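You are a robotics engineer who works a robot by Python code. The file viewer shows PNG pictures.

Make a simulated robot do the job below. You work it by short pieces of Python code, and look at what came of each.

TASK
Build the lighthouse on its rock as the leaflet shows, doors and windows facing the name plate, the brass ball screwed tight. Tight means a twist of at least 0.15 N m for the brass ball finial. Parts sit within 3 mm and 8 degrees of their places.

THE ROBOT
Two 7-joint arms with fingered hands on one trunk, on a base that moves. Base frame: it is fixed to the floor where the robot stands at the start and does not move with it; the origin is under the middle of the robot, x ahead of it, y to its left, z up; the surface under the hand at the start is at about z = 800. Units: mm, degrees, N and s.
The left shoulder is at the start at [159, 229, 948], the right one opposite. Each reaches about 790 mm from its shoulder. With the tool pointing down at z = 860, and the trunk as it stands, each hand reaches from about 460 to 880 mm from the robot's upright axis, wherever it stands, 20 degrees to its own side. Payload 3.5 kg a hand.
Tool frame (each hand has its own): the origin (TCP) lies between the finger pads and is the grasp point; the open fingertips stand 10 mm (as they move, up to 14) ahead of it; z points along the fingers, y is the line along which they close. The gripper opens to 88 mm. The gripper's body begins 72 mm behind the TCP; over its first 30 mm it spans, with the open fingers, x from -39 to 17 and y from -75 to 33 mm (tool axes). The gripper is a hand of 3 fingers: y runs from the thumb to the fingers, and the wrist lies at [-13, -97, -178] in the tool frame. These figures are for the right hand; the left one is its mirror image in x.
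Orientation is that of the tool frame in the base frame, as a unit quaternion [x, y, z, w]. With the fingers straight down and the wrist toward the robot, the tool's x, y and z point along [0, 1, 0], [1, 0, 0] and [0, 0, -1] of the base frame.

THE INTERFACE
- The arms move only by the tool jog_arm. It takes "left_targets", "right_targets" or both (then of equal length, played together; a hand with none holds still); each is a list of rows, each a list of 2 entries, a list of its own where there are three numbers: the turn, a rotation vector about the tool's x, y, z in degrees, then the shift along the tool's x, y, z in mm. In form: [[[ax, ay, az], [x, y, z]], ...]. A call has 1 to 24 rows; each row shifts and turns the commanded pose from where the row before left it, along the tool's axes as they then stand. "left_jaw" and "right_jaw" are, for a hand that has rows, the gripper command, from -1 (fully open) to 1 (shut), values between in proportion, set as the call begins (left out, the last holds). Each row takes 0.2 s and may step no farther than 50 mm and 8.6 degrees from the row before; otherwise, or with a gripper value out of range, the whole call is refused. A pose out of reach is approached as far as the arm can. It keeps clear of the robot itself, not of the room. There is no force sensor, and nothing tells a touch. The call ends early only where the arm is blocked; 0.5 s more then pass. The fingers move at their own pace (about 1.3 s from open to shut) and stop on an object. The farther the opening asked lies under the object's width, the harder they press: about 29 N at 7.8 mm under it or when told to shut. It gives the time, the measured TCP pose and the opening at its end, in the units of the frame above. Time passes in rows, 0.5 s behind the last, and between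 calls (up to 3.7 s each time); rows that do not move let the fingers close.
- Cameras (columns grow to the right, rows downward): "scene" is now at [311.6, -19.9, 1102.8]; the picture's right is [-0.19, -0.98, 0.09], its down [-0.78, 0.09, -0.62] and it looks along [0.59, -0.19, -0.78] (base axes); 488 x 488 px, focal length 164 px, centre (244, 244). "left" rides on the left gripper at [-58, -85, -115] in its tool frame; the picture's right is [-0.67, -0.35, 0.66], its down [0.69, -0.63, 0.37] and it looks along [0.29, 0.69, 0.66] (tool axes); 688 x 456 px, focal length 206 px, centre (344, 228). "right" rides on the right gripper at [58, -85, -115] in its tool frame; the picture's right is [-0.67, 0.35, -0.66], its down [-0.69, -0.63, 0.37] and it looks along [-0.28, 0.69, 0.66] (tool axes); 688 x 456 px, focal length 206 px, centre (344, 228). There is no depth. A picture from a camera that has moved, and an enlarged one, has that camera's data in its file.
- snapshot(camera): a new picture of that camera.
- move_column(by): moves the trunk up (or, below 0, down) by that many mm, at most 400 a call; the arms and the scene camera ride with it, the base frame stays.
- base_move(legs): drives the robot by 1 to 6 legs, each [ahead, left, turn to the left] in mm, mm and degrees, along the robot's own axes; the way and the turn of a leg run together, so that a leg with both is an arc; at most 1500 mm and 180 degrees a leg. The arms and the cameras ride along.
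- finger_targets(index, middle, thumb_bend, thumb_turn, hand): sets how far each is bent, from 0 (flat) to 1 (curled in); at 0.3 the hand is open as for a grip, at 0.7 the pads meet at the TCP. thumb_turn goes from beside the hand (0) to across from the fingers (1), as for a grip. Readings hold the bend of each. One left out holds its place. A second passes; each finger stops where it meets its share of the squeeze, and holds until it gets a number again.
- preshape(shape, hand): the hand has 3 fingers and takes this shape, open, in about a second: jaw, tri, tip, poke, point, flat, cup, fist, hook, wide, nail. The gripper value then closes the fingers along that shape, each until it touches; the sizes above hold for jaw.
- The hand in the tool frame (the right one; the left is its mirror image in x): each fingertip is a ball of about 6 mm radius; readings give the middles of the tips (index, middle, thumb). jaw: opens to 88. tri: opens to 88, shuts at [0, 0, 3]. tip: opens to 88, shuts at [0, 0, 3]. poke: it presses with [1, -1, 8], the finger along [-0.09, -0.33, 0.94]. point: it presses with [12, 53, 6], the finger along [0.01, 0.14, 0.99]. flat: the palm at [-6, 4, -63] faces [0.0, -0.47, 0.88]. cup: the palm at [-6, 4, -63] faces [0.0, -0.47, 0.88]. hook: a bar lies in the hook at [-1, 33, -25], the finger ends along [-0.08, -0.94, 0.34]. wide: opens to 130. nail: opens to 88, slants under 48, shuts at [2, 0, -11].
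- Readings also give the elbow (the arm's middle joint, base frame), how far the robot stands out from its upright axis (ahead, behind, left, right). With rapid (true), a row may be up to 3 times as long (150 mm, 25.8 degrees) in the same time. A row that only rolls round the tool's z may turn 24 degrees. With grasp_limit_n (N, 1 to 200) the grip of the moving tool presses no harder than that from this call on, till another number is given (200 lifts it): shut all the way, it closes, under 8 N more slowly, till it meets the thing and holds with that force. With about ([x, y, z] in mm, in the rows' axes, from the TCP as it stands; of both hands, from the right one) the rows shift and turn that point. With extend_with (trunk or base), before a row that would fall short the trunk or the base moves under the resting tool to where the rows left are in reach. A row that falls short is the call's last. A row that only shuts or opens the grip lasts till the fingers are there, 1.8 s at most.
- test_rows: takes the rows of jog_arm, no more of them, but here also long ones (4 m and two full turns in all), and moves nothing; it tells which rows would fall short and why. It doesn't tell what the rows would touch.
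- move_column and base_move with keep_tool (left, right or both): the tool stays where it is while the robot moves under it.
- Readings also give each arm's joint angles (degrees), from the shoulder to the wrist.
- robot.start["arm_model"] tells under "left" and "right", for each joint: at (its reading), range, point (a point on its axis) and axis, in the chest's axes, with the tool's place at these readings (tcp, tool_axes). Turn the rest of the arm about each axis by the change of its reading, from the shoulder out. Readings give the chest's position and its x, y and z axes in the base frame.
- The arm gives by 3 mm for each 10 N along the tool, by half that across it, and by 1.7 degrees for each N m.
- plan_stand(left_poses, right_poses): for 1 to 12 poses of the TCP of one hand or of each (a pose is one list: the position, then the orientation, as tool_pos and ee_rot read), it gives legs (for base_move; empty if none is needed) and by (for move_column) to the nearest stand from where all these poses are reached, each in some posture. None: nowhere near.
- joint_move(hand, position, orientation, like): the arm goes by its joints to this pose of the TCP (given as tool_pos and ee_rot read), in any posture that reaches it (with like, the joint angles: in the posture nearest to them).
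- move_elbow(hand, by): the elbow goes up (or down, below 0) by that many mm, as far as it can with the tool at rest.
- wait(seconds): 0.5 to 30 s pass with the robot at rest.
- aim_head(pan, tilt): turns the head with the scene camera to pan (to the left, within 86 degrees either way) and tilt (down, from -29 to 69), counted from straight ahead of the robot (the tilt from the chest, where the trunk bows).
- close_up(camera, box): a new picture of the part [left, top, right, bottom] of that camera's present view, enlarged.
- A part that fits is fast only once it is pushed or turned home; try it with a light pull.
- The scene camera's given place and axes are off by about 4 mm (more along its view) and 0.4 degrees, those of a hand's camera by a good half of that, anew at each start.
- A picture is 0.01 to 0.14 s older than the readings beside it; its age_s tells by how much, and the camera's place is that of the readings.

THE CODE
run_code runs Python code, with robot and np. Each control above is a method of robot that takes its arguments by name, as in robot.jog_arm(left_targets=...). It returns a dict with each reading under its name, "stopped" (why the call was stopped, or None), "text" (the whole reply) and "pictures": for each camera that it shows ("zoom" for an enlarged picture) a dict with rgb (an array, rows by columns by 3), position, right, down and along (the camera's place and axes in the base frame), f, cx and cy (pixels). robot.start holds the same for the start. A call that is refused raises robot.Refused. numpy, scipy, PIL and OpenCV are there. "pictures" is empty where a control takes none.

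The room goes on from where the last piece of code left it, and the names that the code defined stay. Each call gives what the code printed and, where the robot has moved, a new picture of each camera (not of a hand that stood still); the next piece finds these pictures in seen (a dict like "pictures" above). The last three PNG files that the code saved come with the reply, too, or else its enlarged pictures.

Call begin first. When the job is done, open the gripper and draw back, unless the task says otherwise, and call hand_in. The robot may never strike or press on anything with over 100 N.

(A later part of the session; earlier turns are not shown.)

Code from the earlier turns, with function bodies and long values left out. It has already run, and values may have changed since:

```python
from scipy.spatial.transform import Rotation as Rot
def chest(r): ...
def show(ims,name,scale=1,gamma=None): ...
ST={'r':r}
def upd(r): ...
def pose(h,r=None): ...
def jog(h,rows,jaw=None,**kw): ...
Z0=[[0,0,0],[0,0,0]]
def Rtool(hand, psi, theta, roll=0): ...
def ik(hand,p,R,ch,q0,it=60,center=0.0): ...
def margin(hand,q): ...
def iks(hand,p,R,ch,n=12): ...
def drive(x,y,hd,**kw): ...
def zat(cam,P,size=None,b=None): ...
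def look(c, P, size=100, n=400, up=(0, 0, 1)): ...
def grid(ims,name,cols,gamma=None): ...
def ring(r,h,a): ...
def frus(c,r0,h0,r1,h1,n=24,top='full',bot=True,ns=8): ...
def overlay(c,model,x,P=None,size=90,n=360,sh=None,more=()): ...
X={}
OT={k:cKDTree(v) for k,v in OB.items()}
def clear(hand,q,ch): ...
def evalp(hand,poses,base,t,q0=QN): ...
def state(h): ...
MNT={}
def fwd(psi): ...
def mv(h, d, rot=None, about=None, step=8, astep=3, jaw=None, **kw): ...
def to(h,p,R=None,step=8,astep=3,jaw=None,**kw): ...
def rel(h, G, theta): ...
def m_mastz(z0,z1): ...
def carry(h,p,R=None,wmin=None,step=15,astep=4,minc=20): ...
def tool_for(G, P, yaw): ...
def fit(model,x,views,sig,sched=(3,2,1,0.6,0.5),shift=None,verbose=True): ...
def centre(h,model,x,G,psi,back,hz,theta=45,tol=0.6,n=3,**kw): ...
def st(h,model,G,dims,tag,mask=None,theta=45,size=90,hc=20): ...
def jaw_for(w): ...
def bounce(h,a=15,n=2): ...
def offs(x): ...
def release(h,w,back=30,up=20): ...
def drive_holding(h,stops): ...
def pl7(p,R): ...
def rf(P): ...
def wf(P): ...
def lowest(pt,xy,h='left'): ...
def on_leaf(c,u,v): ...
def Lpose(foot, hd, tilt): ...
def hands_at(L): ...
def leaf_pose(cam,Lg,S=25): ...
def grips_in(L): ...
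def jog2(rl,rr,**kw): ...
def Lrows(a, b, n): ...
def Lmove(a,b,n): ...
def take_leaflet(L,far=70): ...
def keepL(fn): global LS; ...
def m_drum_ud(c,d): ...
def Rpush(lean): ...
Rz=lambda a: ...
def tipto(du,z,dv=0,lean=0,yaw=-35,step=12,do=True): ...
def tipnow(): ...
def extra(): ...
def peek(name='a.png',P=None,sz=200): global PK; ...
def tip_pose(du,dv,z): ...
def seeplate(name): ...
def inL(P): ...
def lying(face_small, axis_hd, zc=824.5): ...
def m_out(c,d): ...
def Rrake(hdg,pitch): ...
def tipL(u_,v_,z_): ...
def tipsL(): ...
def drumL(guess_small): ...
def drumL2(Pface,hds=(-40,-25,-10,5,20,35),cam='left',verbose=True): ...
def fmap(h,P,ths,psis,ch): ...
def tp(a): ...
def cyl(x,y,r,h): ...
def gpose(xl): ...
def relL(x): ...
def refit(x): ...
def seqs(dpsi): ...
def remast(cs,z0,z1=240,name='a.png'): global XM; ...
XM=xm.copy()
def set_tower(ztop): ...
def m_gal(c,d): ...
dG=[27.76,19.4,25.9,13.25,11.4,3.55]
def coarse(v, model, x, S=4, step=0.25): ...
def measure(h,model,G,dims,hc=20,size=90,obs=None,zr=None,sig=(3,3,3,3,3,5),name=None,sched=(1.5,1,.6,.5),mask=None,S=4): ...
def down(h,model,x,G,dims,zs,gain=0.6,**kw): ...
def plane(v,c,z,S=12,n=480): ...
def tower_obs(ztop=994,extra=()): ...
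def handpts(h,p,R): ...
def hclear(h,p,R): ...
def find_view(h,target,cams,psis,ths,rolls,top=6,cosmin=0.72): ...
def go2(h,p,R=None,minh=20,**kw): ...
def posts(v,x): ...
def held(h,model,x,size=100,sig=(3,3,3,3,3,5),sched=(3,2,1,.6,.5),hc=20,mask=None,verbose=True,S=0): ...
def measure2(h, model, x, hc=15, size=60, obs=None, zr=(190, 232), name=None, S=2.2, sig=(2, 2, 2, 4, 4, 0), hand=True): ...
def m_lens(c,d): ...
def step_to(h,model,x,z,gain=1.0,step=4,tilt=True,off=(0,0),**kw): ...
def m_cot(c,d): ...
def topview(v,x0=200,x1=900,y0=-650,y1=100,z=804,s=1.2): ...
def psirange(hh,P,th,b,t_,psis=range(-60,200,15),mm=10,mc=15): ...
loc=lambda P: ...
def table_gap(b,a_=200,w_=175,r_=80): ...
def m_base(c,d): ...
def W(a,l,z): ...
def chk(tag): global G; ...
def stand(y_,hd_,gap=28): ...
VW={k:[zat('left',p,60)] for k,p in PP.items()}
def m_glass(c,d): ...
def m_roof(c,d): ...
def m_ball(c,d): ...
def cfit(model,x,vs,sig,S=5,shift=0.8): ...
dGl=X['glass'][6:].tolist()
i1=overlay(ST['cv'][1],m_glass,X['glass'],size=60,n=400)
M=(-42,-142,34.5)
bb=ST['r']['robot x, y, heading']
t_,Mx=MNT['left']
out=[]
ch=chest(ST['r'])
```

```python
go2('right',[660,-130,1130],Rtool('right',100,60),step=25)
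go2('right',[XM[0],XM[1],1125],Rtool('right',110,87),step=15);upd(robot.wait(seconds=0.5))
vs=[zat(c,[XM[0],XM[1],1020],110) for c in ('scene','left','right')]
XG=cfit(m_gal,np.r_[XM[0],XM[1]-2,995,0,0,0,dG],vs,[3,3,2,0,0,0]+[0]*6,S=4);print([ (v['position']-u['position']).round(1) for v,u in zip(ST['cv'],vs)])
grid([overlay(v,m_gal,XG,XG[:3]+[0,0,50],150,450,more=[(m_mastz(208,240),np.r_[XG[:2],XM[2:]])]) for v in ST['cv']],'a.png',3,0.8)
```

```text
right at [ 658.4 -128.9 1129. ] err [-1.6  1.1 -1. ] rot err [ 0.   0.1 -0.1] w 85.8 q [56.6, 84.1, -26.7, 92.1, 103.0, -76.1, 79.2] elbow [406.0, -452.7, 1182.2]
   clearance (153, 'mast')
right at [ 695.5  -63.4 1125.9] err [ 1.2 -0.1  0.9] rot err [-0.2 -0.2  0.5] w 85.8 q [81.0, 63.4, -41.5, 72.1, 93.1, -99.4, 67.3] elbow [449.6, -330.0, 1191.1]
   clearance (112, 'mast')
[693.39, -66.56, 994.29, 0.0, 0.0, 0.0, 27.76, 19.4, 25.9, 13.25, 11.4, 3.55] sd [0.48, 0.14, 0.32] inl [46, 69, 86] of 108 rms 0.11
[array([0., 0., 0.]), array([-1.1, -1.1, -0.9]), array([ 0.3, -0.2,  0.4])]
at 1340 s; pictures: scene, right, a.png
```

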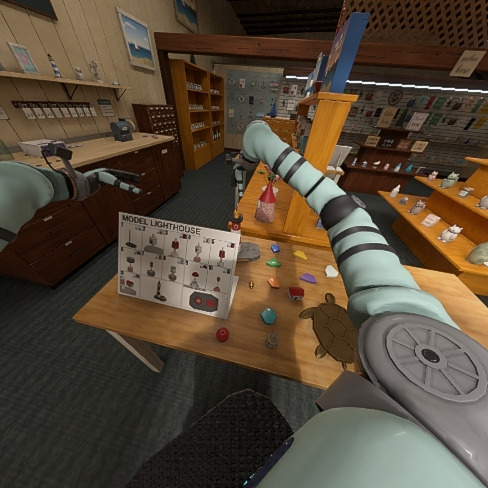

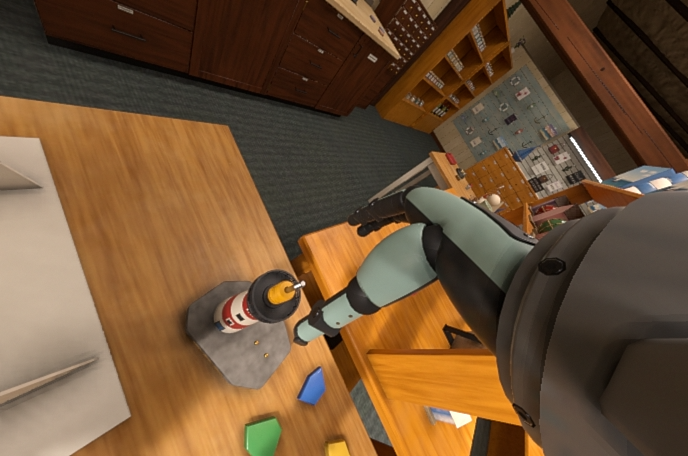

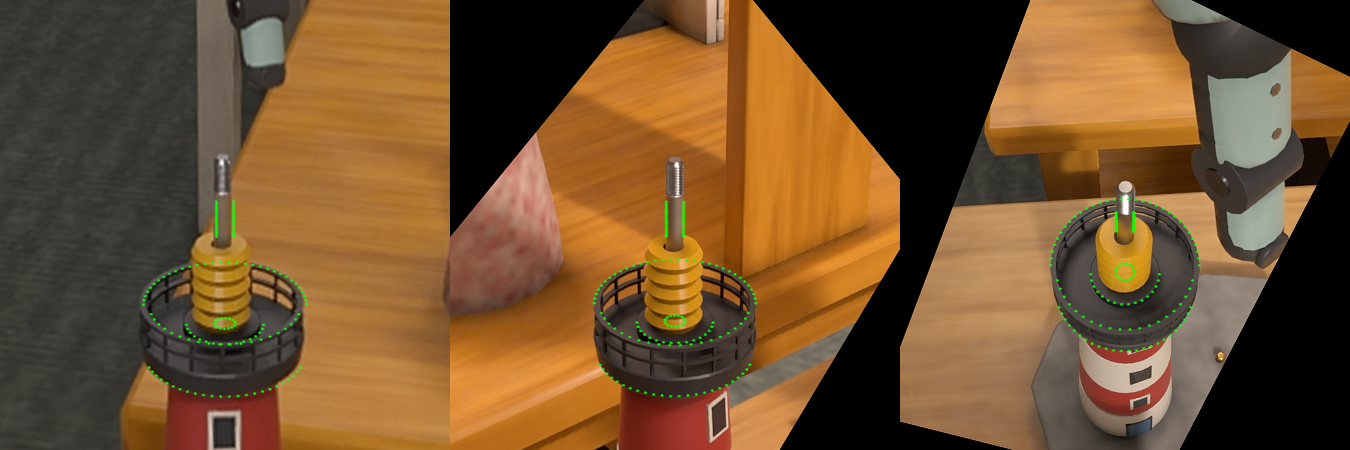

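```python
XM[:2]=[693.4,-66.0];XG[:3]=[693.4,-66.0,994.8];tower_obs(994,[(28,995),(28,1014),(10,1036)])
go2('right',[580,-220,1100],Rtool('right',100,80),step=25)
r=upd(robot.base_move(legs=[[-180,0,0]]));print(r['robot x, y, heading'],pose('right')[0],r['right_joint angles'])
h='right';psi=100;th=88;R=Rtool(h,psi,th);OT.pop('glass');xg=X['glass'].copy();xg[5]=185
go2(h,xg[:3]+[20,0,110],R,step=20,jaw=jaw_for(64))
go2(h,xg[:3]+[0,0,62],R,step=12);upd(robot.wait(seconds=0.5))
vs=[zat(c,xg[:3]+[0,0,17],70) for c in ('scene','right')]
xg=cfit(m_glass,xg,vs,[3,3,.3,0,0,0,0,0],S=4);print([(v['position']-u['position']).round(1) for v,u in zip(ST['cv'],vs)])
show([overlay(v,m_glass,xg,size=90,n=450) for v in ST['cv']],'a.png',1,0.8)
```

```text
right at [ 579.7 -221.7 1097.7] err [-0.3 -1.7 -2.3] rot err [ 0.3  0.1 -0.1] w 85.8 q [47.6, 111.1, -32.7, 115.9, 104.6, -69.9, 81.6] elbow [327.8, -520.0, 1269.0]
   clearance (163, 'leaflet')
[-189.4, -241.6, 34.8] [ 431.6 -321.7 1098.3] [47.7, 110.8, -32.6, 115.6, 104.8, -70.3, 81.5]
right at [ 318.2 -220.2  909.9] err [ 0.6 -0.1 -0.9] rot err [ 0.2 -0.1 -0.2] w 62.9 q [46.8, 74.2, -50.8, 134.9, 71.5, -107.5, 130.2] elbow [260.9, -538.5, 1111.9]
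   clearance (158, 'table')
right at [ 296.4 -219.6  863.6] err [-1.2  0.5  0.8] rot err [-0.3  0.   0.3] w 62.9 q [41.7, 69.3, -55.1, 134.6, 62.2, -107.9, 132.8] elbow [258.1, -535.0, 1077.1]
   clearance (111, 'table')
[297.27, -219.27, 800.61, 0.0, 0.0, 185.0, 17.43, 34.98] sd [0.21, 0.13, 0.27] inl [46, 62] of 88 rms 0.10
[array([ 0., -0., -0.]), array([-0.5,  0.6,  1.2])]
at 1349 s; pictures: scene, right, left, a.png
```

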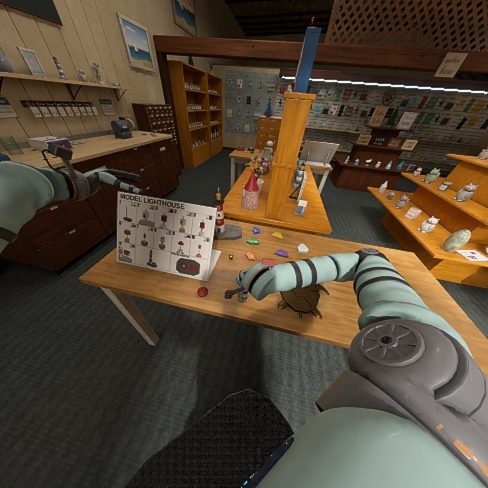

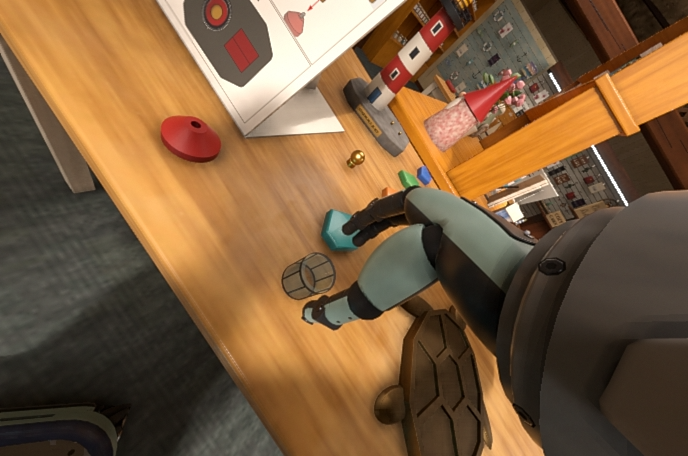

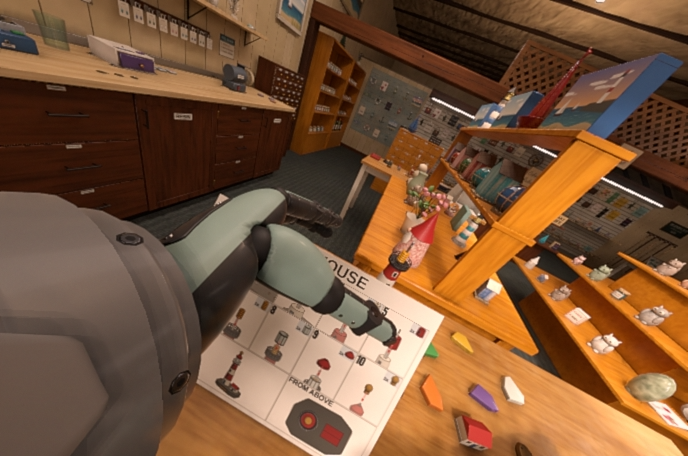

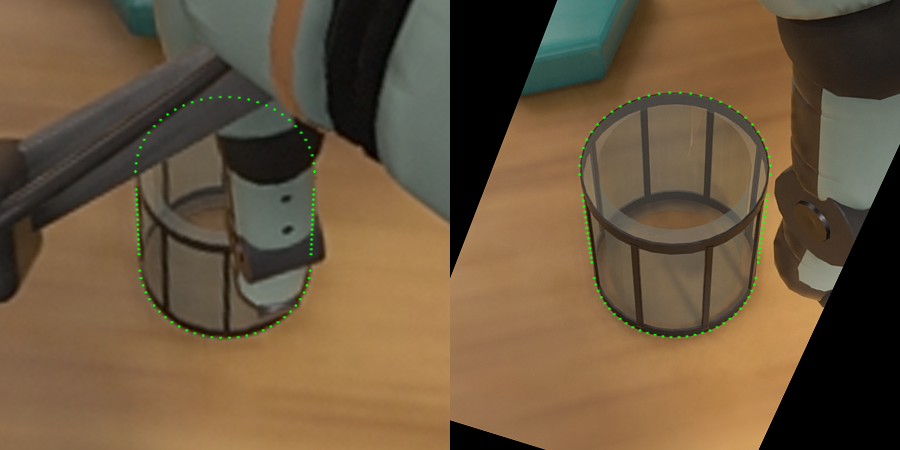

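```python
g=xg[:3]+[0,0,26]+1.5*fwd(psi)
to(h,g,R,step=6)
x,G,v=held(h,m_glass,xg,sig=(2,2,1,0,0,0),size=80,hc=17);print('rel',rel(h,G,th))
x,G=centre(h,m_glass,x,G,psi,1.5,26,theta=th,size=80,hc=17)
i0=overlay(zat(h,x[:3]+[0,0,17],80),m_glass,x,size=90,n=450)
jog(h,[Z0],jaw=jaw_for(45),grasp_limit_n=3)
x,G,v=held(h,m_glass,x,sig=(2,2,1,0,0,0),size=80,hc=17);print('rel',rel(h,G,th),ST['r']['right_fingertips'],ST['r']['right_joint angles'])
show([i0,overlay(v,m_glass,x,size=90,n=450)],'a.png',1,0.8)
```

```text
right at [ 297.1 -217.9  826.4] err [ 0.1 -0.1 -0.3] [-0.2 -0.3 -0.2] w 62.9 q [38.3, 65.8, -57.5, 130.4, 54.1, -104.7, 131.7] (75, 'table')
[296.13, -220.3, 799.24, 0.0, 0.0, 185.0, 17.43, 34.98] sd [0.17, 0.07, 0.22] inl [54] of 88 rms 0.12
rel [-2.4 -1.  25.1]
rel [-1.   0.1 26.1]
[295.58, -220.49, 799.29, 0.04, 0.04, -175.09, 17.43, 34.98] sd [0.19, 0.06, 0.22] inl [58] of 88 rms 0.09
rel [-0.8 -0.3 26.1] [[4.8, 27.4, 4.3], [-9.8, 27.7, 3.6], [0.5, -26.7, 2.1]] [38.2, 66.0, -57.4, 130.7, 54.1, -104.7, 131.7]
at 1353 s; pictures: scene, right, a.png
```

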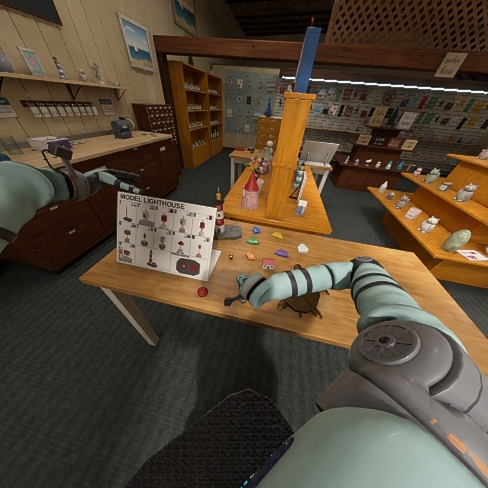

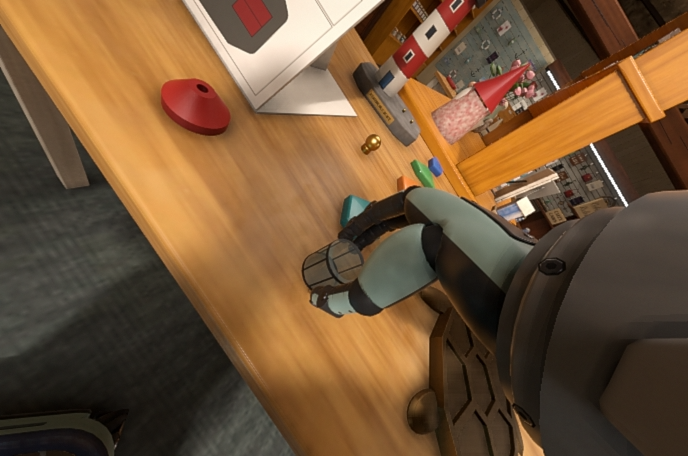

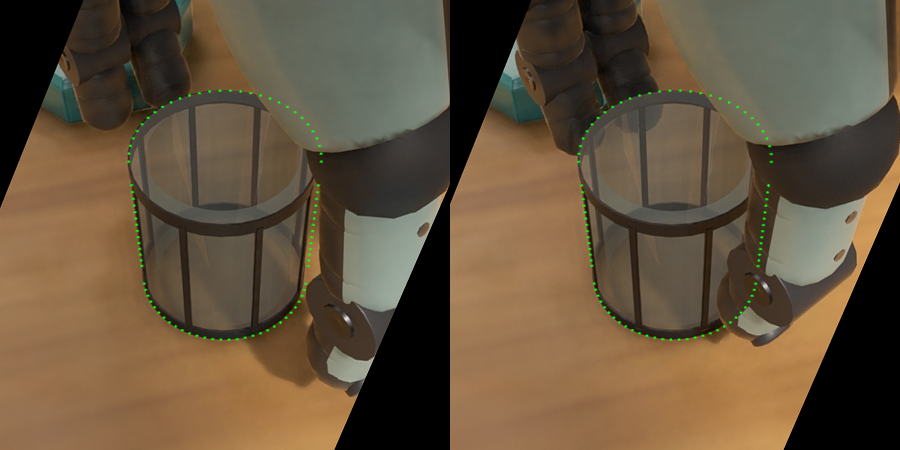

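```python
kw=dict(theta=th,size=80,hc=17)
jog(h,[Z0],jaw=1,grasp_limit_n=3);jog(h,[Z0]*2);G=st(h,m_glass,G,dGl,'closed',**kw)
i1=overlay(ST['gv'][0],m_glass,ST['gv'][1],size=90,n=450)
assert ST['r']['right_gripper_width']>24
jog(h,[Z0]*3,jaw=1,grasp_limit_n=5);mv(h,[3,0,6],step=3);G=st(h,m_glass,G,dGl,'lifted',**kw);G0=G
upd(robot.wait(seconds=3));bounce(h,8,1);G=st(h,m_glass,G,dGl,'tested',**kw)
show([i1,overlay(ST['gv'][0],m_glass,ST['gv'][1],size=90,n=450)],'a.png',1,0.8)
```

```text
closed t 1354.2 w 27.6 rel [-1.1 -2.2 26. ] z 799.3 tilt [ 0.8 -1.5] yaw -175.1 inl [52] [[5.5, 18.3, 3.2], [-9.0, 19.0, 2.9], [-0.4, -22.2, 2.7]]
lifted t 1356.0 w 26.8 rel [-1.2 -2.3 26.3] z 806.0 tilt [ 0.9 -0.1] yaw -175.0 inl [59] [[5.5, 18.3, 3.2], [-9.0, 19.0, 2.9], [-0.4, -22.2, 2.7]]
tested t 1360.0 w 26.8 rel [-1.2 -2.5 26.4] z 804.9 tilt [1.3 0.9] yaw -175.0 inl [53] [[5.5, 18.3, 3.2], [-9.0, 19.0, 2.9], [-0.4, -22.2, 2.7]]
at 1360 s; pictures: scene, right, a.png
```

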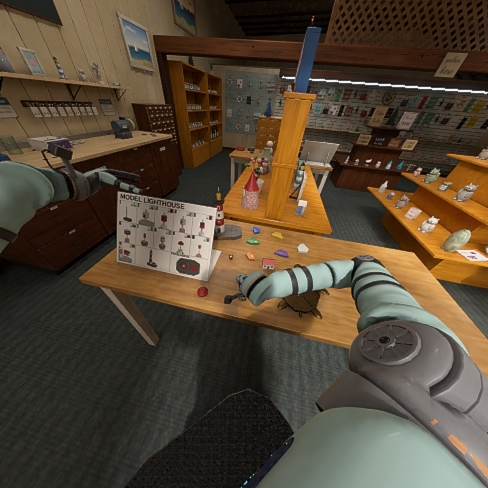

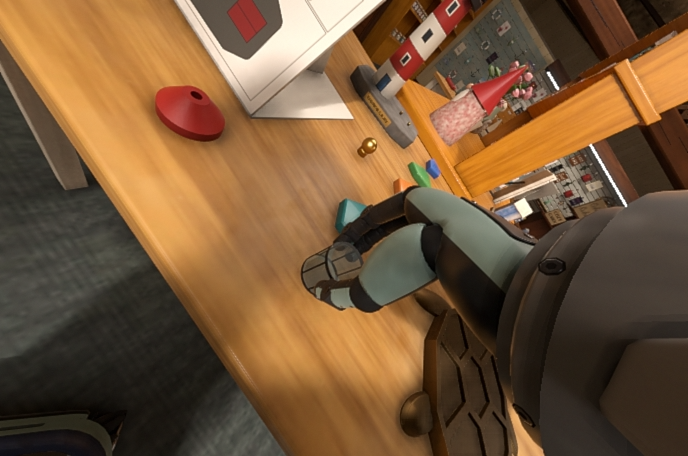

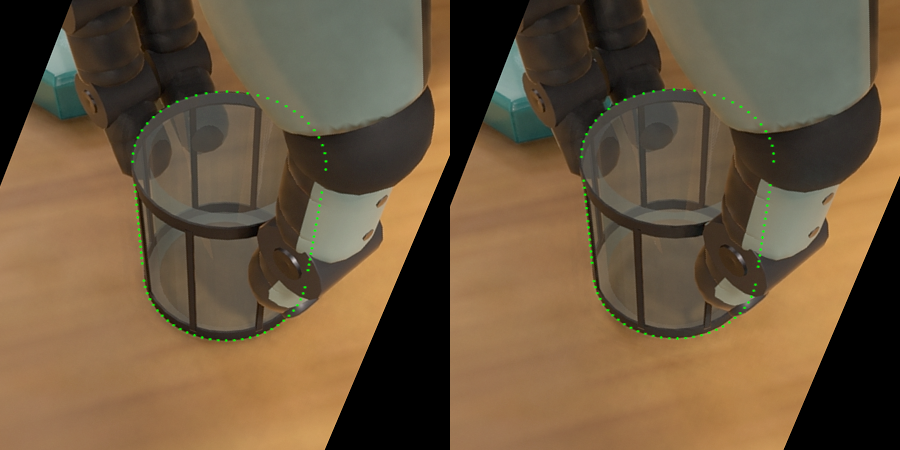

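```python
carry(h,*tool_for(G,[320,-222,832],185),step=10)
carry(h,*tool_for(G,[590,-210,832],185),step=20);G=st(h,m_glass,G,dGl,'there',**kw)
r=upd(robot.base_move(legs=[[180,0,0]],keep_tool='right'));print(r['stopped'],r['robot x, y, heading'],table_gap(np.array(r['robot x, y, heading'])),r['right_joint angles'],state(h))
G=st(h,m_glass,G,dGl,'driven',**kw)
assert np.abs(G[0]-G0[0]).max()<3 and r['right_gripper_width']>23
carry(h,*tool_for(G,[660,-175,1000],190),step=20)
carry(h,*tool_for(G,[680,-120,1085],195),step=20)
carry(h,*tool_for(G,[XM[0],XM[1],1082],195),step=15);G=st(h,m_glass,G,dGl,'over',**kw)
def refv(v,S=3):
    # the view, shifted so that the gallery lies at XG
    o,r,u,s=coarse(v,m_gal,XG,S);v=dict(v,position=v['position']-o[0]*r-o[1]*u)
    fit(m_gal,XG,[v],[0]*12,(1,.6,.5),shift=[0.7],verbose=False);v=dict(v,position=v['position']+ST['sh'][0]);return v,ST['inl'][0]
def measure3(h,model,x,hc=15,name=None,S=3,sig=(2,2,2,4,4,0),cams=('scene','left','right'),pc=None):
    x=np.array(x,float);vs=[];ms=[];A=[np.eye(3)/3.0];b=[np.zeros(3)];zc=(x[2]+hc+1000)/2;size=x[2]+2*hc+25-985
    for c in cams:
        v0=zat(c,[XM[0],XM[1],zc],max(size,80));v,n=refv(v0);ms.append((n,(v['position']-v0['position']).round(1).tolist()));vs.append(v)
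        o,r,u,s=coarse(v,model,x,S);A+=[r[None]/0.25,u[None]/0.5];b+=[[o[0]/0.25],[o[1]/0.5]]
    d=np.linalg.lstsq(np.vstack(A),np.concatenate(b),rcond=None)[0];x[:3]+=d
    x=fit(model,x,vs,list(sig)+[0]*(len(x)-6),(1.5,1,.6,.5,.4),shift=[[0.1,0.1,0.3] if c!=h else [0.4,0.4,0.4] for c in cams],verbose=False);sh=ST['sh'].copy()
    print('off',x[:2]-XM[:2],'z',round(x[2],1),'tilt',x[3:5],'| inl',ST['inl'],'ref',ms,'d',d,'w',ST['r'][h+'_gripper_width'],'t',ST['r']['time'])
    ST['mv']=(vs,sh)
    if name: grid([overlay(v,model,x,[XM[0],XM[1],zc],max(size,80),450,s,more=[(m_gal,XG)]) for v,s in zip(vs,sh)],name,3,0.8)
    return x
x=measure3(h,m_glass,ST['gv'][1],hc=17,name='a.png',S=4)
```

```text
right at [ 321.7 -219.9  859.9] err [ 0.  -0.1  1.5] [0.4 0.  0. ] w 26.8 q [42.4, 69.7, -55.2, 130.4, 60.5, -104.5, 129.0] (109, 'table')
right at [ 592.4 -205.8  857.7] err [ 0.7  2.  -0.7] [-0.1 -0.1  0.1] w 26.8 q [59.5, 54.6, -51.0, 60.8, 63.8, -64.5, 67.9] (45, 'leaflet')
there t 1364.5 w 26.8 rel [-1.6 -2.4 26.2] z 831.6 tilt [-0.4  0.3] yaw -174.9 inl [57] [[5.5, 18.3, 3.2], [-9.0, 19.0, 2.9], [0.4, -22.2, 1.7]]
None [-39.5, -142.0, 34.5] 28 [35.9, 84.2, -48.4, 112.0, 57.9, -68.9, 98.7] (46, 'leaflet')
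driven t 1368.8 w 26.8 rel [-1.8 -2.3 26.3] z 830.7 tilt [-0.5  0.4] yaw -175.1 inl [62] [[5.5, 18.3, 3.2], [-9.0, 19.0, 2.9], [0.3, -21.1, 2.5]]
right at [ 662.6 -170.1 1025.3] err [ 1.6  2.2 -1. ] [ 0.3  0.1 -0.2] w 27.2 q [58.2, 84.2, -42.3, 98.0, 87.1, -82.3, 76.2] (70, 'leaflet')
right at [ 679.3 -117.8 1110.8] err [-1.5 -0.6 -0.4] [-0.4  0.1  0.1] w 26.6 q [74.5, 74.8, -42.4, 85.2, 95.4, -96.1, 69.4] (120, 'mast')
right at [ 693.4  -64.  1110.5] err [-0.8 -0.8  2.2] [ 0.2 -0.3  0.1] w 27.2 q [80.1, 65.0, -44.9, 75.9, 90.6, -96.7, 69.3] (98, 'mast')
over t 1374.0 w 27.2 rel [-2.  -2.7 26.3] z 1083.2 tilt [0.4 0. ] yaw -164.9 inl [53] [[5.5, 18.3, 3.2], [-9.0, 19.0, 2.9], [-1.2, -21.8, 1.8]]
off [-1.  -0.3] z 1083.6 tilt [ 0.2 -0.8] | inl [39, 59, 52] ref [(47, [0.0, 1.0, 0.4]), (62, [0.3, 1.0, -0.7]), (77, [0.4, -0.1, 0.3])] d [0.9 0.4 0.1] w 27.2 t 1374.0
at 1374 s; pictures: scene, right, left, a.png
```

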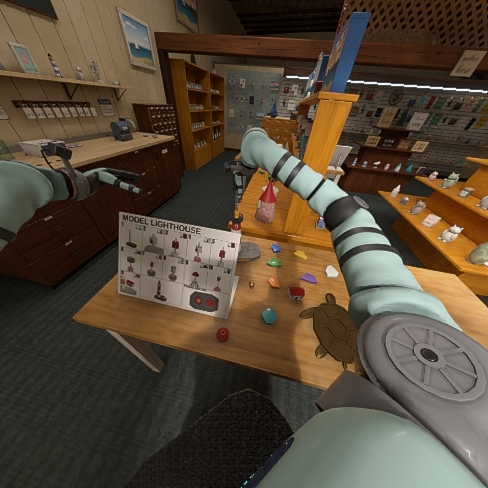

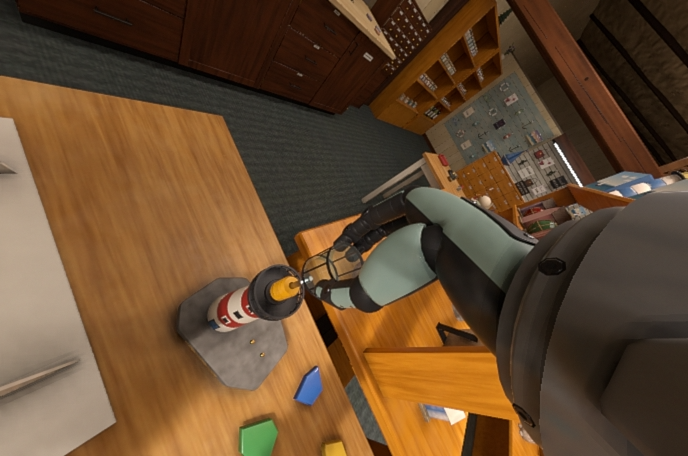

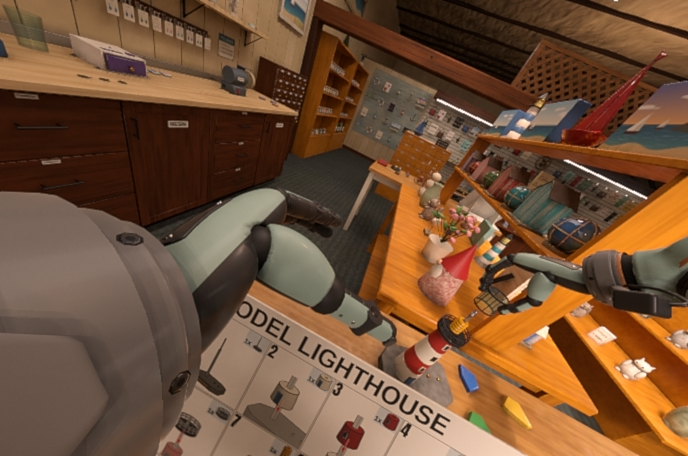

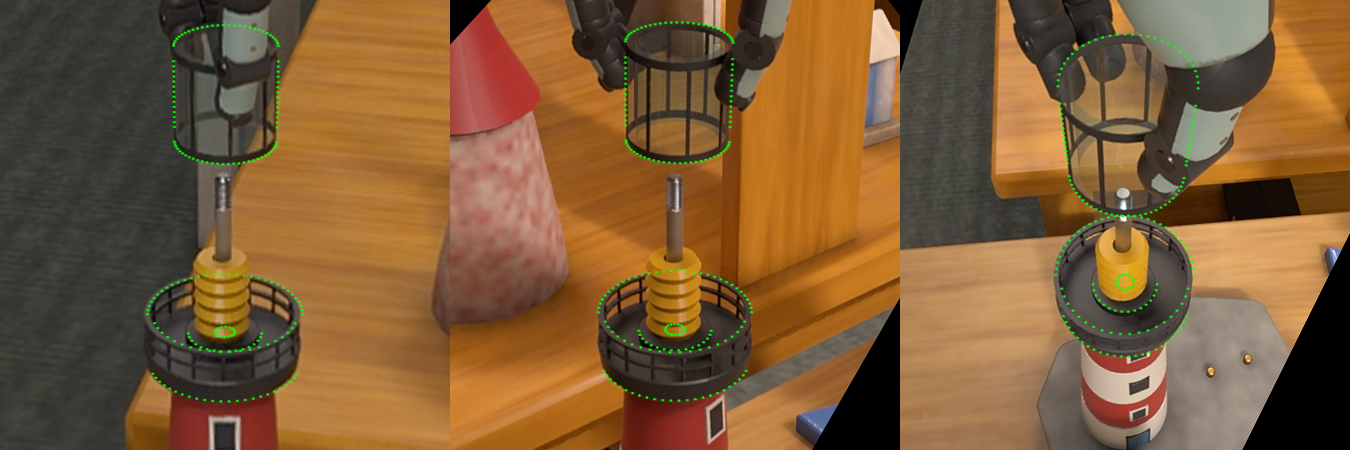

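```python
def m_top(c,d):
    Rd,zb,Rr,H,Ri=d[:5];a0=np.arctan2(c[1],c[0]);el=c[2]/np.hypot(c[0],c[1])
    E=[ring(Rd,zb,a0+np.linspace(-1.45,1.45,24)),ring(Rr,H,a0+np.pi+np.linspace(-1.6,1.6,24)),ring(Ri,H,a0+np.linspace(-1.3,1.3,12))]
    E+=frus(c,Rd,1.5,Rd,7,top=None,bot=False,ns=5)
    z1=-max(4,22*el+2)
    if z1>-34: E+=frus(c,20.45,-40,17.8-z1*0.0675,z1,top=None,bot=False,ns=14)
    if ST.get('rod',(46,60)): lo,hi=ST.get('rod',(46,60));E+=frus(c,2.86,lo,2.86,hi,top=None,bot=False,ns=8)
    return E
vs=[zat(c,[XM[0],XM[1],1005],120) for c in ('scene','left','right')]
XT=cfit(m_top,np.r_[XG[:6],27.76,0.6,27.5,19.3,25.8],vs,[1,1,0.5,0,0,0,.3,.7,.5,.5,.4],S=2,shift=0.8);print([(v['position']-u['position']).round(1) for v,u in zip(ST['cv'],vs)])
grid([overlay(v,m_top,XT,XT[:3]+[0,0,10],110,500) for v in ST['cv']],'a.png',3,0.7)
```

```text
[692.11, -66.59, 994.78, 0.0, 0.0, 0.0, 27.67, 0.72, 27.8, 19.01, 25.76] sd [0.51, 0.12, 0.36, 0.08, 0.34, 0.1, 0.33, 0.1] inl [62, 64, 69] of 114 rms 0.12
[array([0., 0., 0.]), array([-0.6, -0.2,  0.1]), array([-0.3, -0.7, -0.9])]
at 1374 s; pictures: a.png
```

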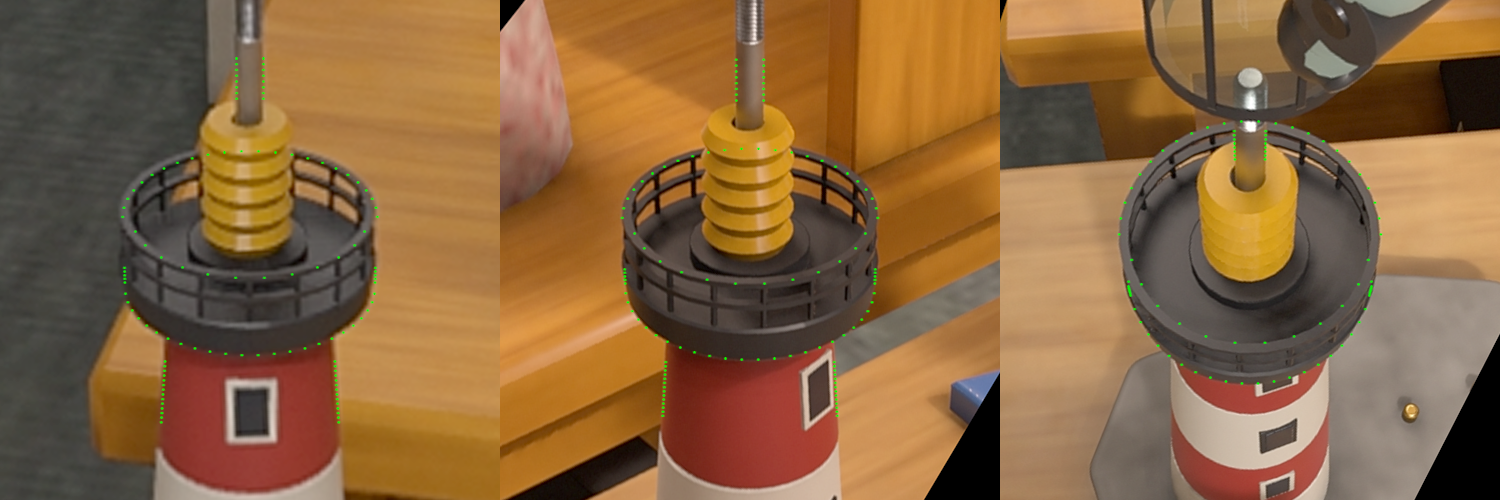

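```python
XM[:2]=XT[:2];XG[:3]=XT[:3]
def refv(v,S=2.5):
    o,r,u,s=coarse(v,m_top,XT,S);v=dict(v,position=v['position']-o[0]*r-o[1]*u)
    fit(m_top,XT,[v],[0]*11,(1,.6,.5),shift=[0.7],verbose=False);v=dict(v,position=v['position']+ST['sh'][0]);return v,ST['inl'][0]
def step3(h,model,x,z,gain=1.0,step=4,tilt=True,off=(0,0),**kw):
    d=np.r_[(XM[:2]+off-x[:2])*gain,z-x[2]];rot=-np.r_[x[3:5],0]*gain*tilt
    mv(h,d,rot,about=x[:3],step=step,astep=2);xp=x.copy();xp[:3]+=d;xp[3:5]+=rot[:2]
    return measure3(h,model,xp,**kw)
x=measure3(h,m_glass,x,hc=17)
ST['rod']=None
x=step3(h,m_glass,x,1042,step=8,hc=17,off=(0,0.3))
assert offs(x)[0]<2.5
x=step3(h,m_glass,x,1011,step=6,hc=17,gain=0.8,off=(0,0.3),name='a.png')
```

```text
off [-0.  -0.6] z 1084.0 tilt [ 0.6 -2.5] | inl [49, 63, 54] ref [(67, [0.1, -0.2, -0.2]), (55, [-0.6, -0.2, 0.0]), (63, [-0.5, -0.6, -0.6])] d [-1.1 -0.8  0.4] w 27.2 t 1374.0
off [-0.9  0.7] z 1041.2 tilt [-0.6  0.5] | inl [51, 72, 44] ref [(51, [0.2, -0.4, -0.1]), (54, [-1.1, -0.9, 0.3]), (44, [-1.1, 0.3, -0.1])] d [-0.6  0.3 -0.9] w 26.7 t 1375.9
off [-0.7  0.3] z 1013.1 tilt [-0.2 -0.3] | inl [38, 53, 46] ref [(54, [0.2, -0.5, 0.0]), (57, [-1.0, -1.0, 0.4]), (35, [-0.0, -0.8, 0.2])] d [-0.6 -0.2  1.9] w 27.8 t 1377.4
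at 1377 s; pictures: scene, right, a.png
```

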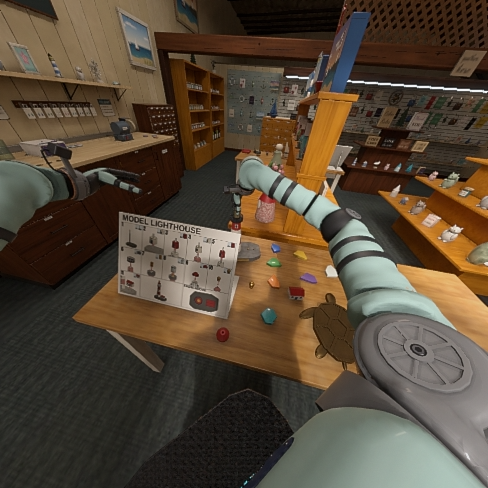

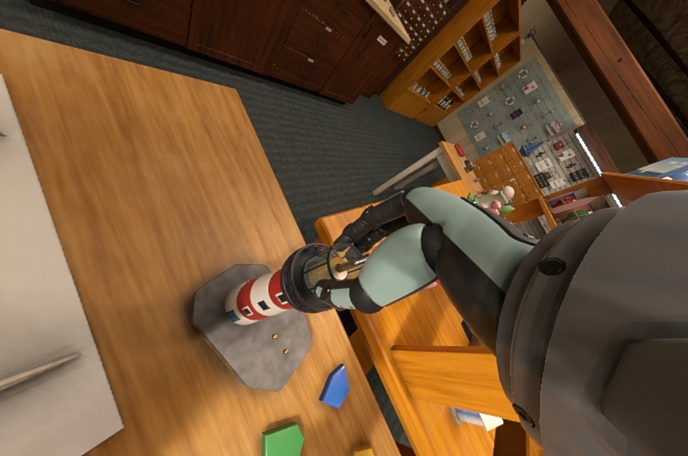

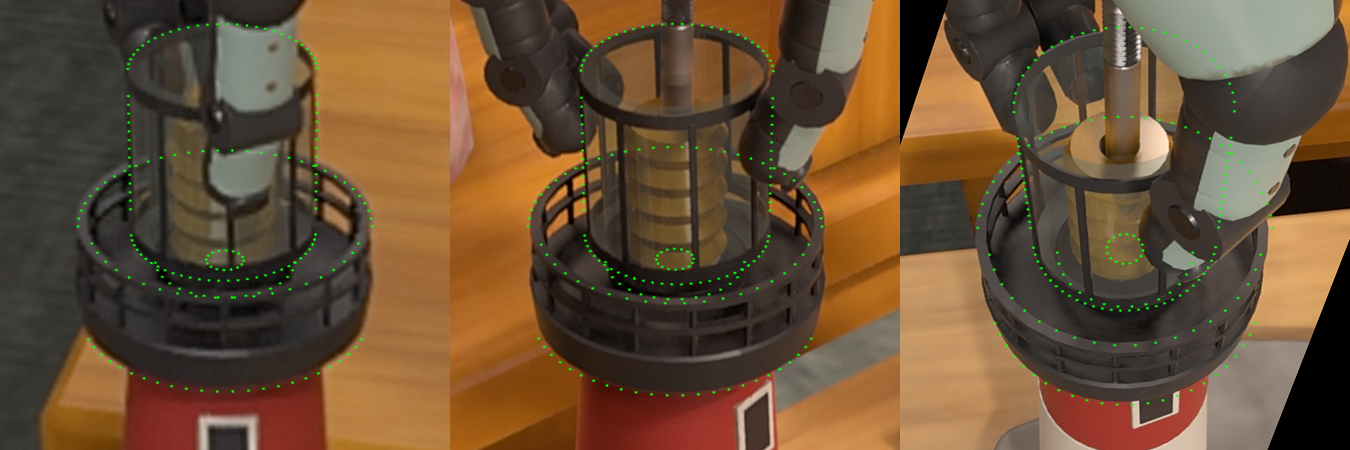

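```python
x=step3(h,m_glass,x,1008.5,step=3,hc=17,gain=0.8,off=(0,0.3),S=2)
if np.hypot(x[0]-XM[0],x[1]-XM[1]-0.3)>0.7: x=step3(h,m_glass,x,1008,step=3,hc=17,gain=0.7,off=(0,0.3),S=2)
x=step3(h,m_glass,x,1002.8,step=1.5,hc=17,gain=0.5,off=(0,0.3),name='a.png',S=3.5)
```

```text
off [-0.1 -0. ] z 1008.5 tilt [ 0.1 -2.2] | inl [32, 45, 49] ref [(52, [0.2, -0.5, -0.2]), (50, [-0.9, -0.9, 0.2]), (34, [-0.5, -0.5, -0.4])] d [-0.7 -0.3 -0.1] w 27.8 t 1378.3
off [0.5 0.5] z 1004.0 tilt [ 0.2 -1. ] | inl [29, 59, 48] ref [(55, [0.1, -0.5, -0.3]), (59, [-1.3, -0.9, 0.1]), (36, [-0.8, -1.0, -0.6])] d [0.9 0.1 1.4] w 27.0 t 1379.5
at 1380 s; pictures: scene, right, a.png
```

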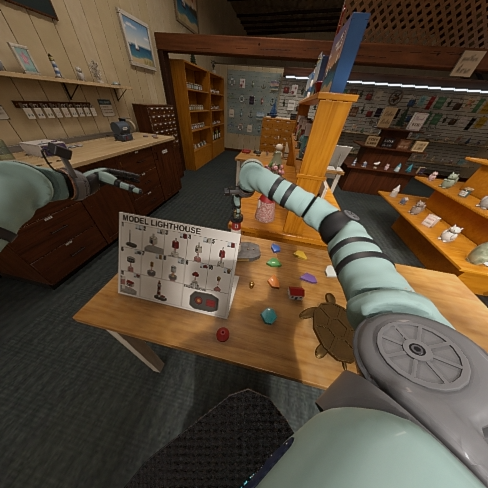

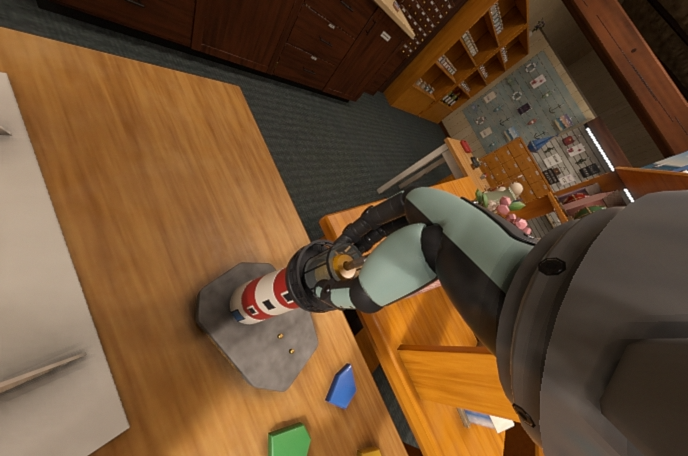

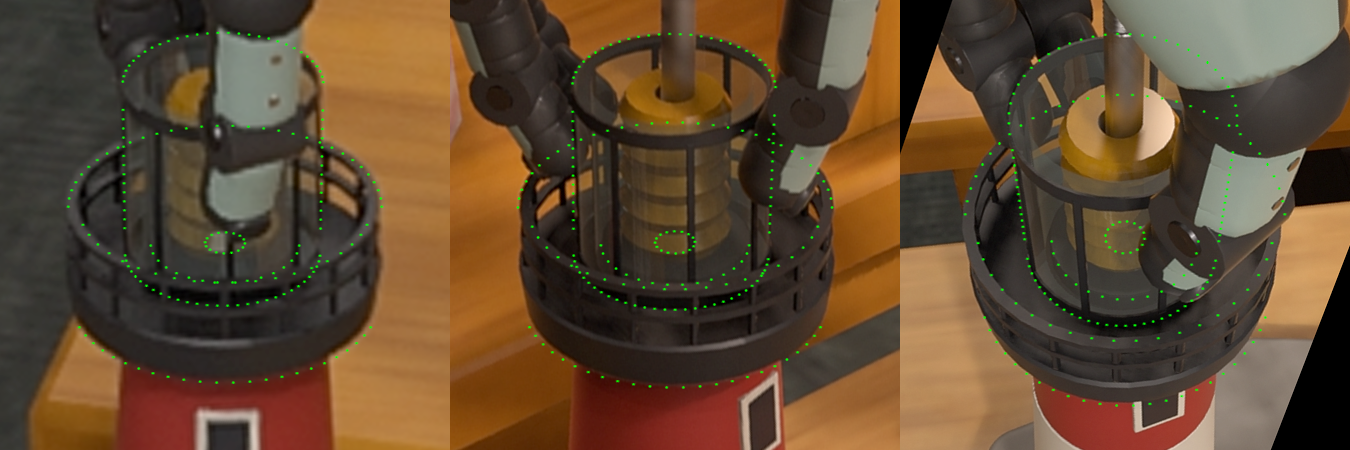

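```python
mv(h,[0,0,-1.3],step=1.5)
jog(h,[Z0],jaw=jaw_for(50));mv(h,[0,0,30],step=6);mv(h,[0,0,45],step=12);mv(h,[0,-40,10],step=15);upd(robot.wait(seconds=0.5))
ST['rod']=(46,60)
x=measure3(h,m_glass,np.r_[XM[:2],1003,0,0,185,dGl],hc=17,name='a.png',S=2.5);X['glass_seated']=x
```

```text
off [ 2.5 -0.5] z 1003.0 tilt [-0.2 -2.9] | inl [35, 52, 79] ref [(64, [-0.0, -0.3, -0.3]), (66, [-0.8, -0.5, -0.2]), (66, [-1.3, -0.4, -0.0])] d [ 1.4 -0.3  0.6] w 47.6 t 1385.3
at 1385 s; pictures: scene, right, a.png
```

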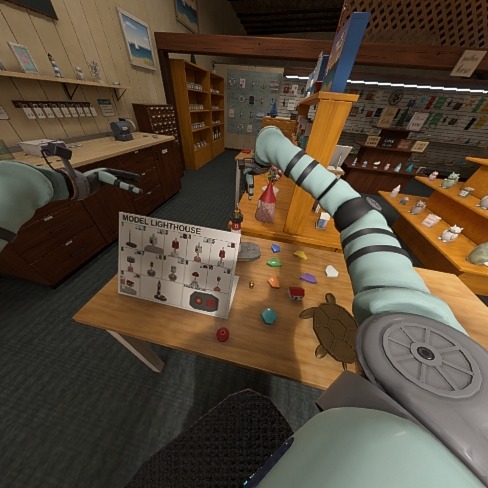

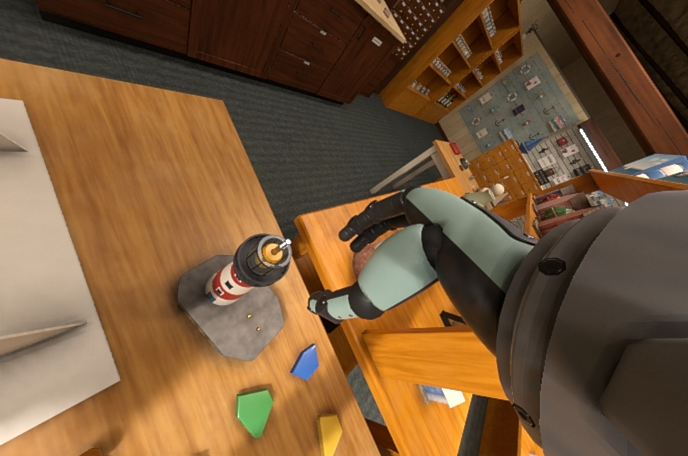

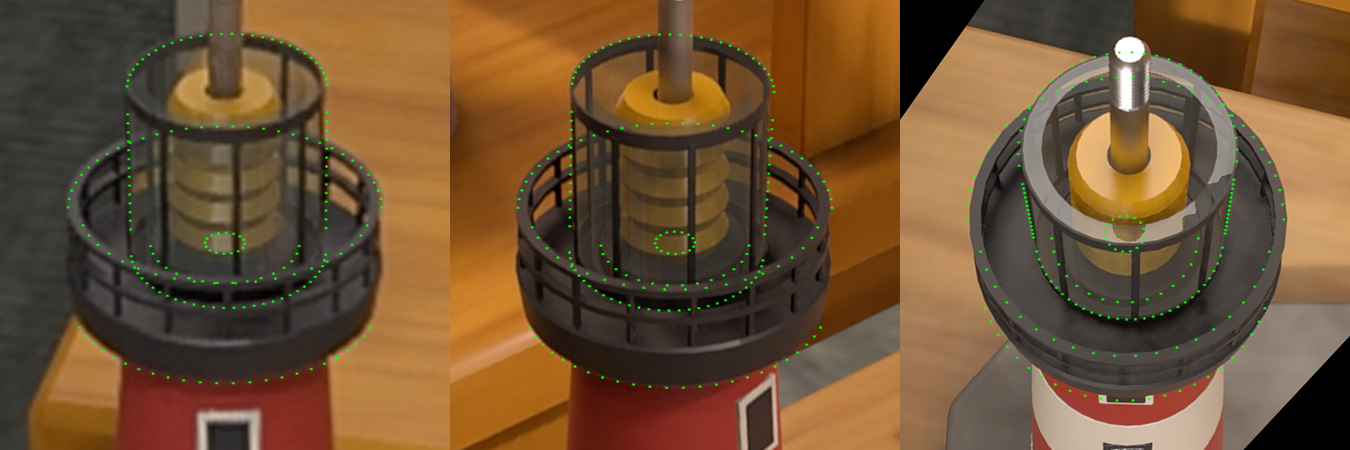

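```python
tower_obs(994,[(28,995),(28,1014),(18,1037)])
o=find_view('right',[XM[0],XM[1],1020],[(600,-160,1030),(620,-190,1030),(640,-200,1035)],range(0,140,20),(0,20,40),(-90,-60,-30,0),top=5)
```

```text
(90, (640, -200, 1035), 40, 40, -90, [789.0, -154.0, 1030.0], [-0.93, -0.54], [42, 73, -35, 72, 52, 3, 26], (90, 'mast'))
(78, (600, -160, 1030), 20, 40, -90, [755.0, -168.0, 1025.0], [-0.81, -0.49], [28, 65, -16, 93, 2, -39, 85], (78, 'mast'))
(77, (600, -160, 1030), 20, 20, -90, [749.0, -170.0, 1074.0], [-1.26, -0.21], [22, 51, -2, 93, -36, -28, 97], (77, 'mast'))
(76, (640, -200, 1035), 60, 40, -60, [781.0, -148.0, 997.0], [-0.95, -0.34], [54, 77, -62, 67, 63, 15, 43], (91, 'mast'))
(75, (620, -190, 1030), 40, 40, -90, [769.0, -144.0, 1025.0], [-0.68, -0.39], [34, 69, -23, 78, 38, -4, 36], (83, 'mast'))
at 1385 s; pictures: none, as the robot has not moved
```

```python
go2(h,[720,-190,1100],Rtool(h,70,70,-30),step=20)
go2(h,[755,-175,1020],Rtool(h,20,40,-90),step=20);upd(robot.wait(seconds=0.5))
v=zat(h,[XM[0],XM[1],1025],120);print(v['position'])
vv=look(v,[XM[0],XM[1],1025],110,900);show([vv],'a.png',1,0.6)
```

```text
right at [ 722.6 -189.9 1099.1] err [ 2.6  0.1 -0.9] rot err [-0.6 -0.1 -0.3] w 47.7 q [54.5, 86.3, -32.2, 86.7, 89.2, -66.8, 67.4] elbow [399.7, -464.2, 1188.4]
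   clearance (157, 'mast')
right at [ 755.1 -174.1 1020. ] err [0.1 0.9 0. ] rot err [0.5 0.2 0.1] w 47.7 q [26.9, 69.0, -18.9, 94.4, -0.5, -38.9, 92.4] elbow [377.1, -470.7, 1062.2]
   clearance (82, 'leaflet')
[ 599.7 -167.4 1024.4]
at 1389 s; pictures: scene, right, a.png
```

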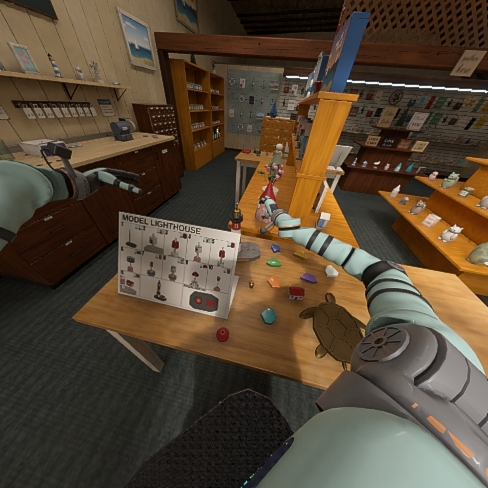

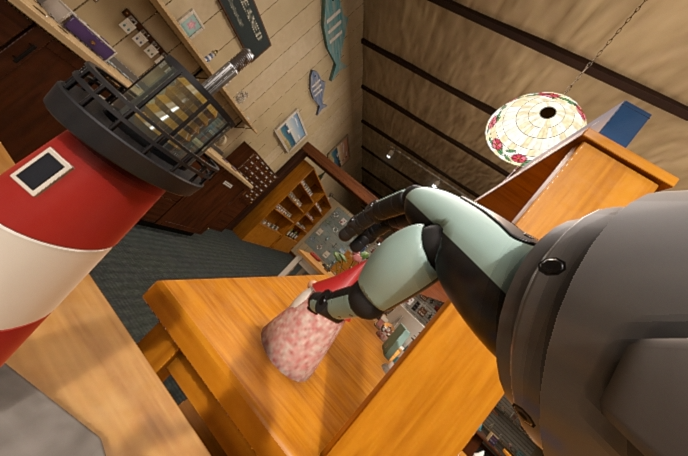

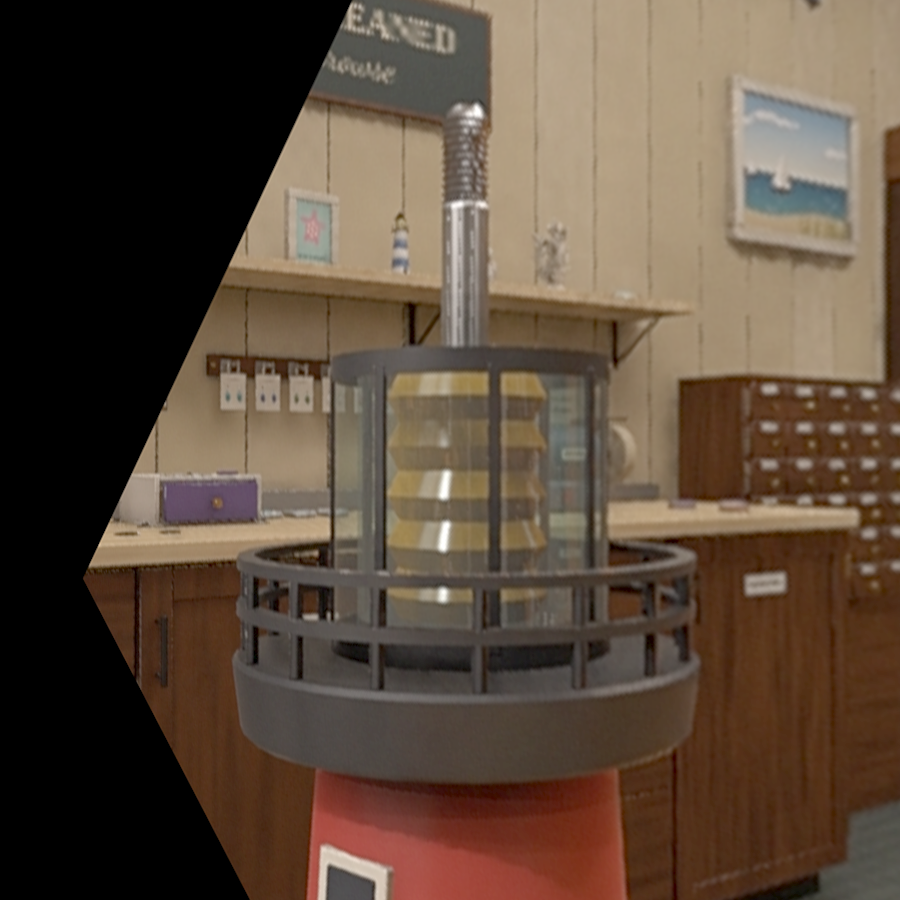

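```python
go2(h,[715,-195,1100],Rtool(h,70,70,-30),step=20)
go2(h,[580,-220,1100],Rtool(h,100,80),step=25)
r=upd(robot.base_move(legs=[[-180,0,0]]));print(r['robot x, y, heading'])
psi=115;th=90;R=Rtool(h,psi,th);OT.pop('roof');xr=X['roof'].copy();xr[5]=185
go2(h,[315,-150,920],R,step=20,jaw=jaw_for(60))
go2(h,xr[:3]+[0,0,50],R,step=12,minh=10);upd(robot.wait(seconds=0.5))
vs=[zat(c,xr[:3]+[0,0,10],70) for c in ('scene','right')]
xr=cfit(m_roof,xr,vs,[3,3,.3,0,0,0]+[0]*5,S=4);print([(v['position']-u['position']).round(1) for v,u in zip(ST['cv'],vs)])
print(hclear(h,xr[:3]+[0,0,10],R))
show([overlay(v,m_roof,xr,size=110,n=450) for v in ST['cv']],'a.png',1,0.8)
```

```text
right at [ 713.7 -196.2 1101. ] err [-1.3 -1.2  1. ] rot err [-0.1 -0.3 -0. ] w 47.7 q [53.5, 89.9, -32.6, 89.4, 91.0, -64.8, 67.8] elbow [391.9, -475.1, 1193.3]
   clearance (166, 'mast')
right at [ 580.  -220.4 1099.2] err [ 0.  -0.4 -0.8] rot err [-0.1  0.1 -0.1] w 47.7 q [47.7, 111.3, -32.3, 115.9, 105.1, -70.5, 81.5] elbow [325.9, -517.0, 1271.4]
   clearance (164, 'leaflet')
[-191.6, -245.0, 34.8]
right at [ 314.  -151.3  917.5] err [-1.  -1.3 -2.5] rot err [0.  0.3 0. ] w 58.1 q [54.6, 64.2, -52.7, 127.3, 72.0, -104.7, 113.8] elbow [281.2, -484.3, 1091.2]
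   clearance (147, 'leaflet')
right at [310.2 -63.  852.2] err [2.3 1.6 1.4] rot err [-0.3  0.  -0.1] w 58.1 q [56.7, 44.6, -59.8, 109.0, 60.1, -103.4, 113.1] elbow [273.0, -398.5, 1036.0]
   clearance (94, 'leaflet')
[307.48, -63.81, 800.62, 0.0, 0.0, 185.0, 20.88, 7.76, 7.91, 21.84, 3.47] sd [0.21, 0.14, 0.27] inl [64, 97] of 106 rms 0.06
[array([-0.,  0.,  0.]), array([ 0.4, -1.1,  0.6])]
(-4, 'table')
at 1402 s; pictures: scene, right, left, a.png
```

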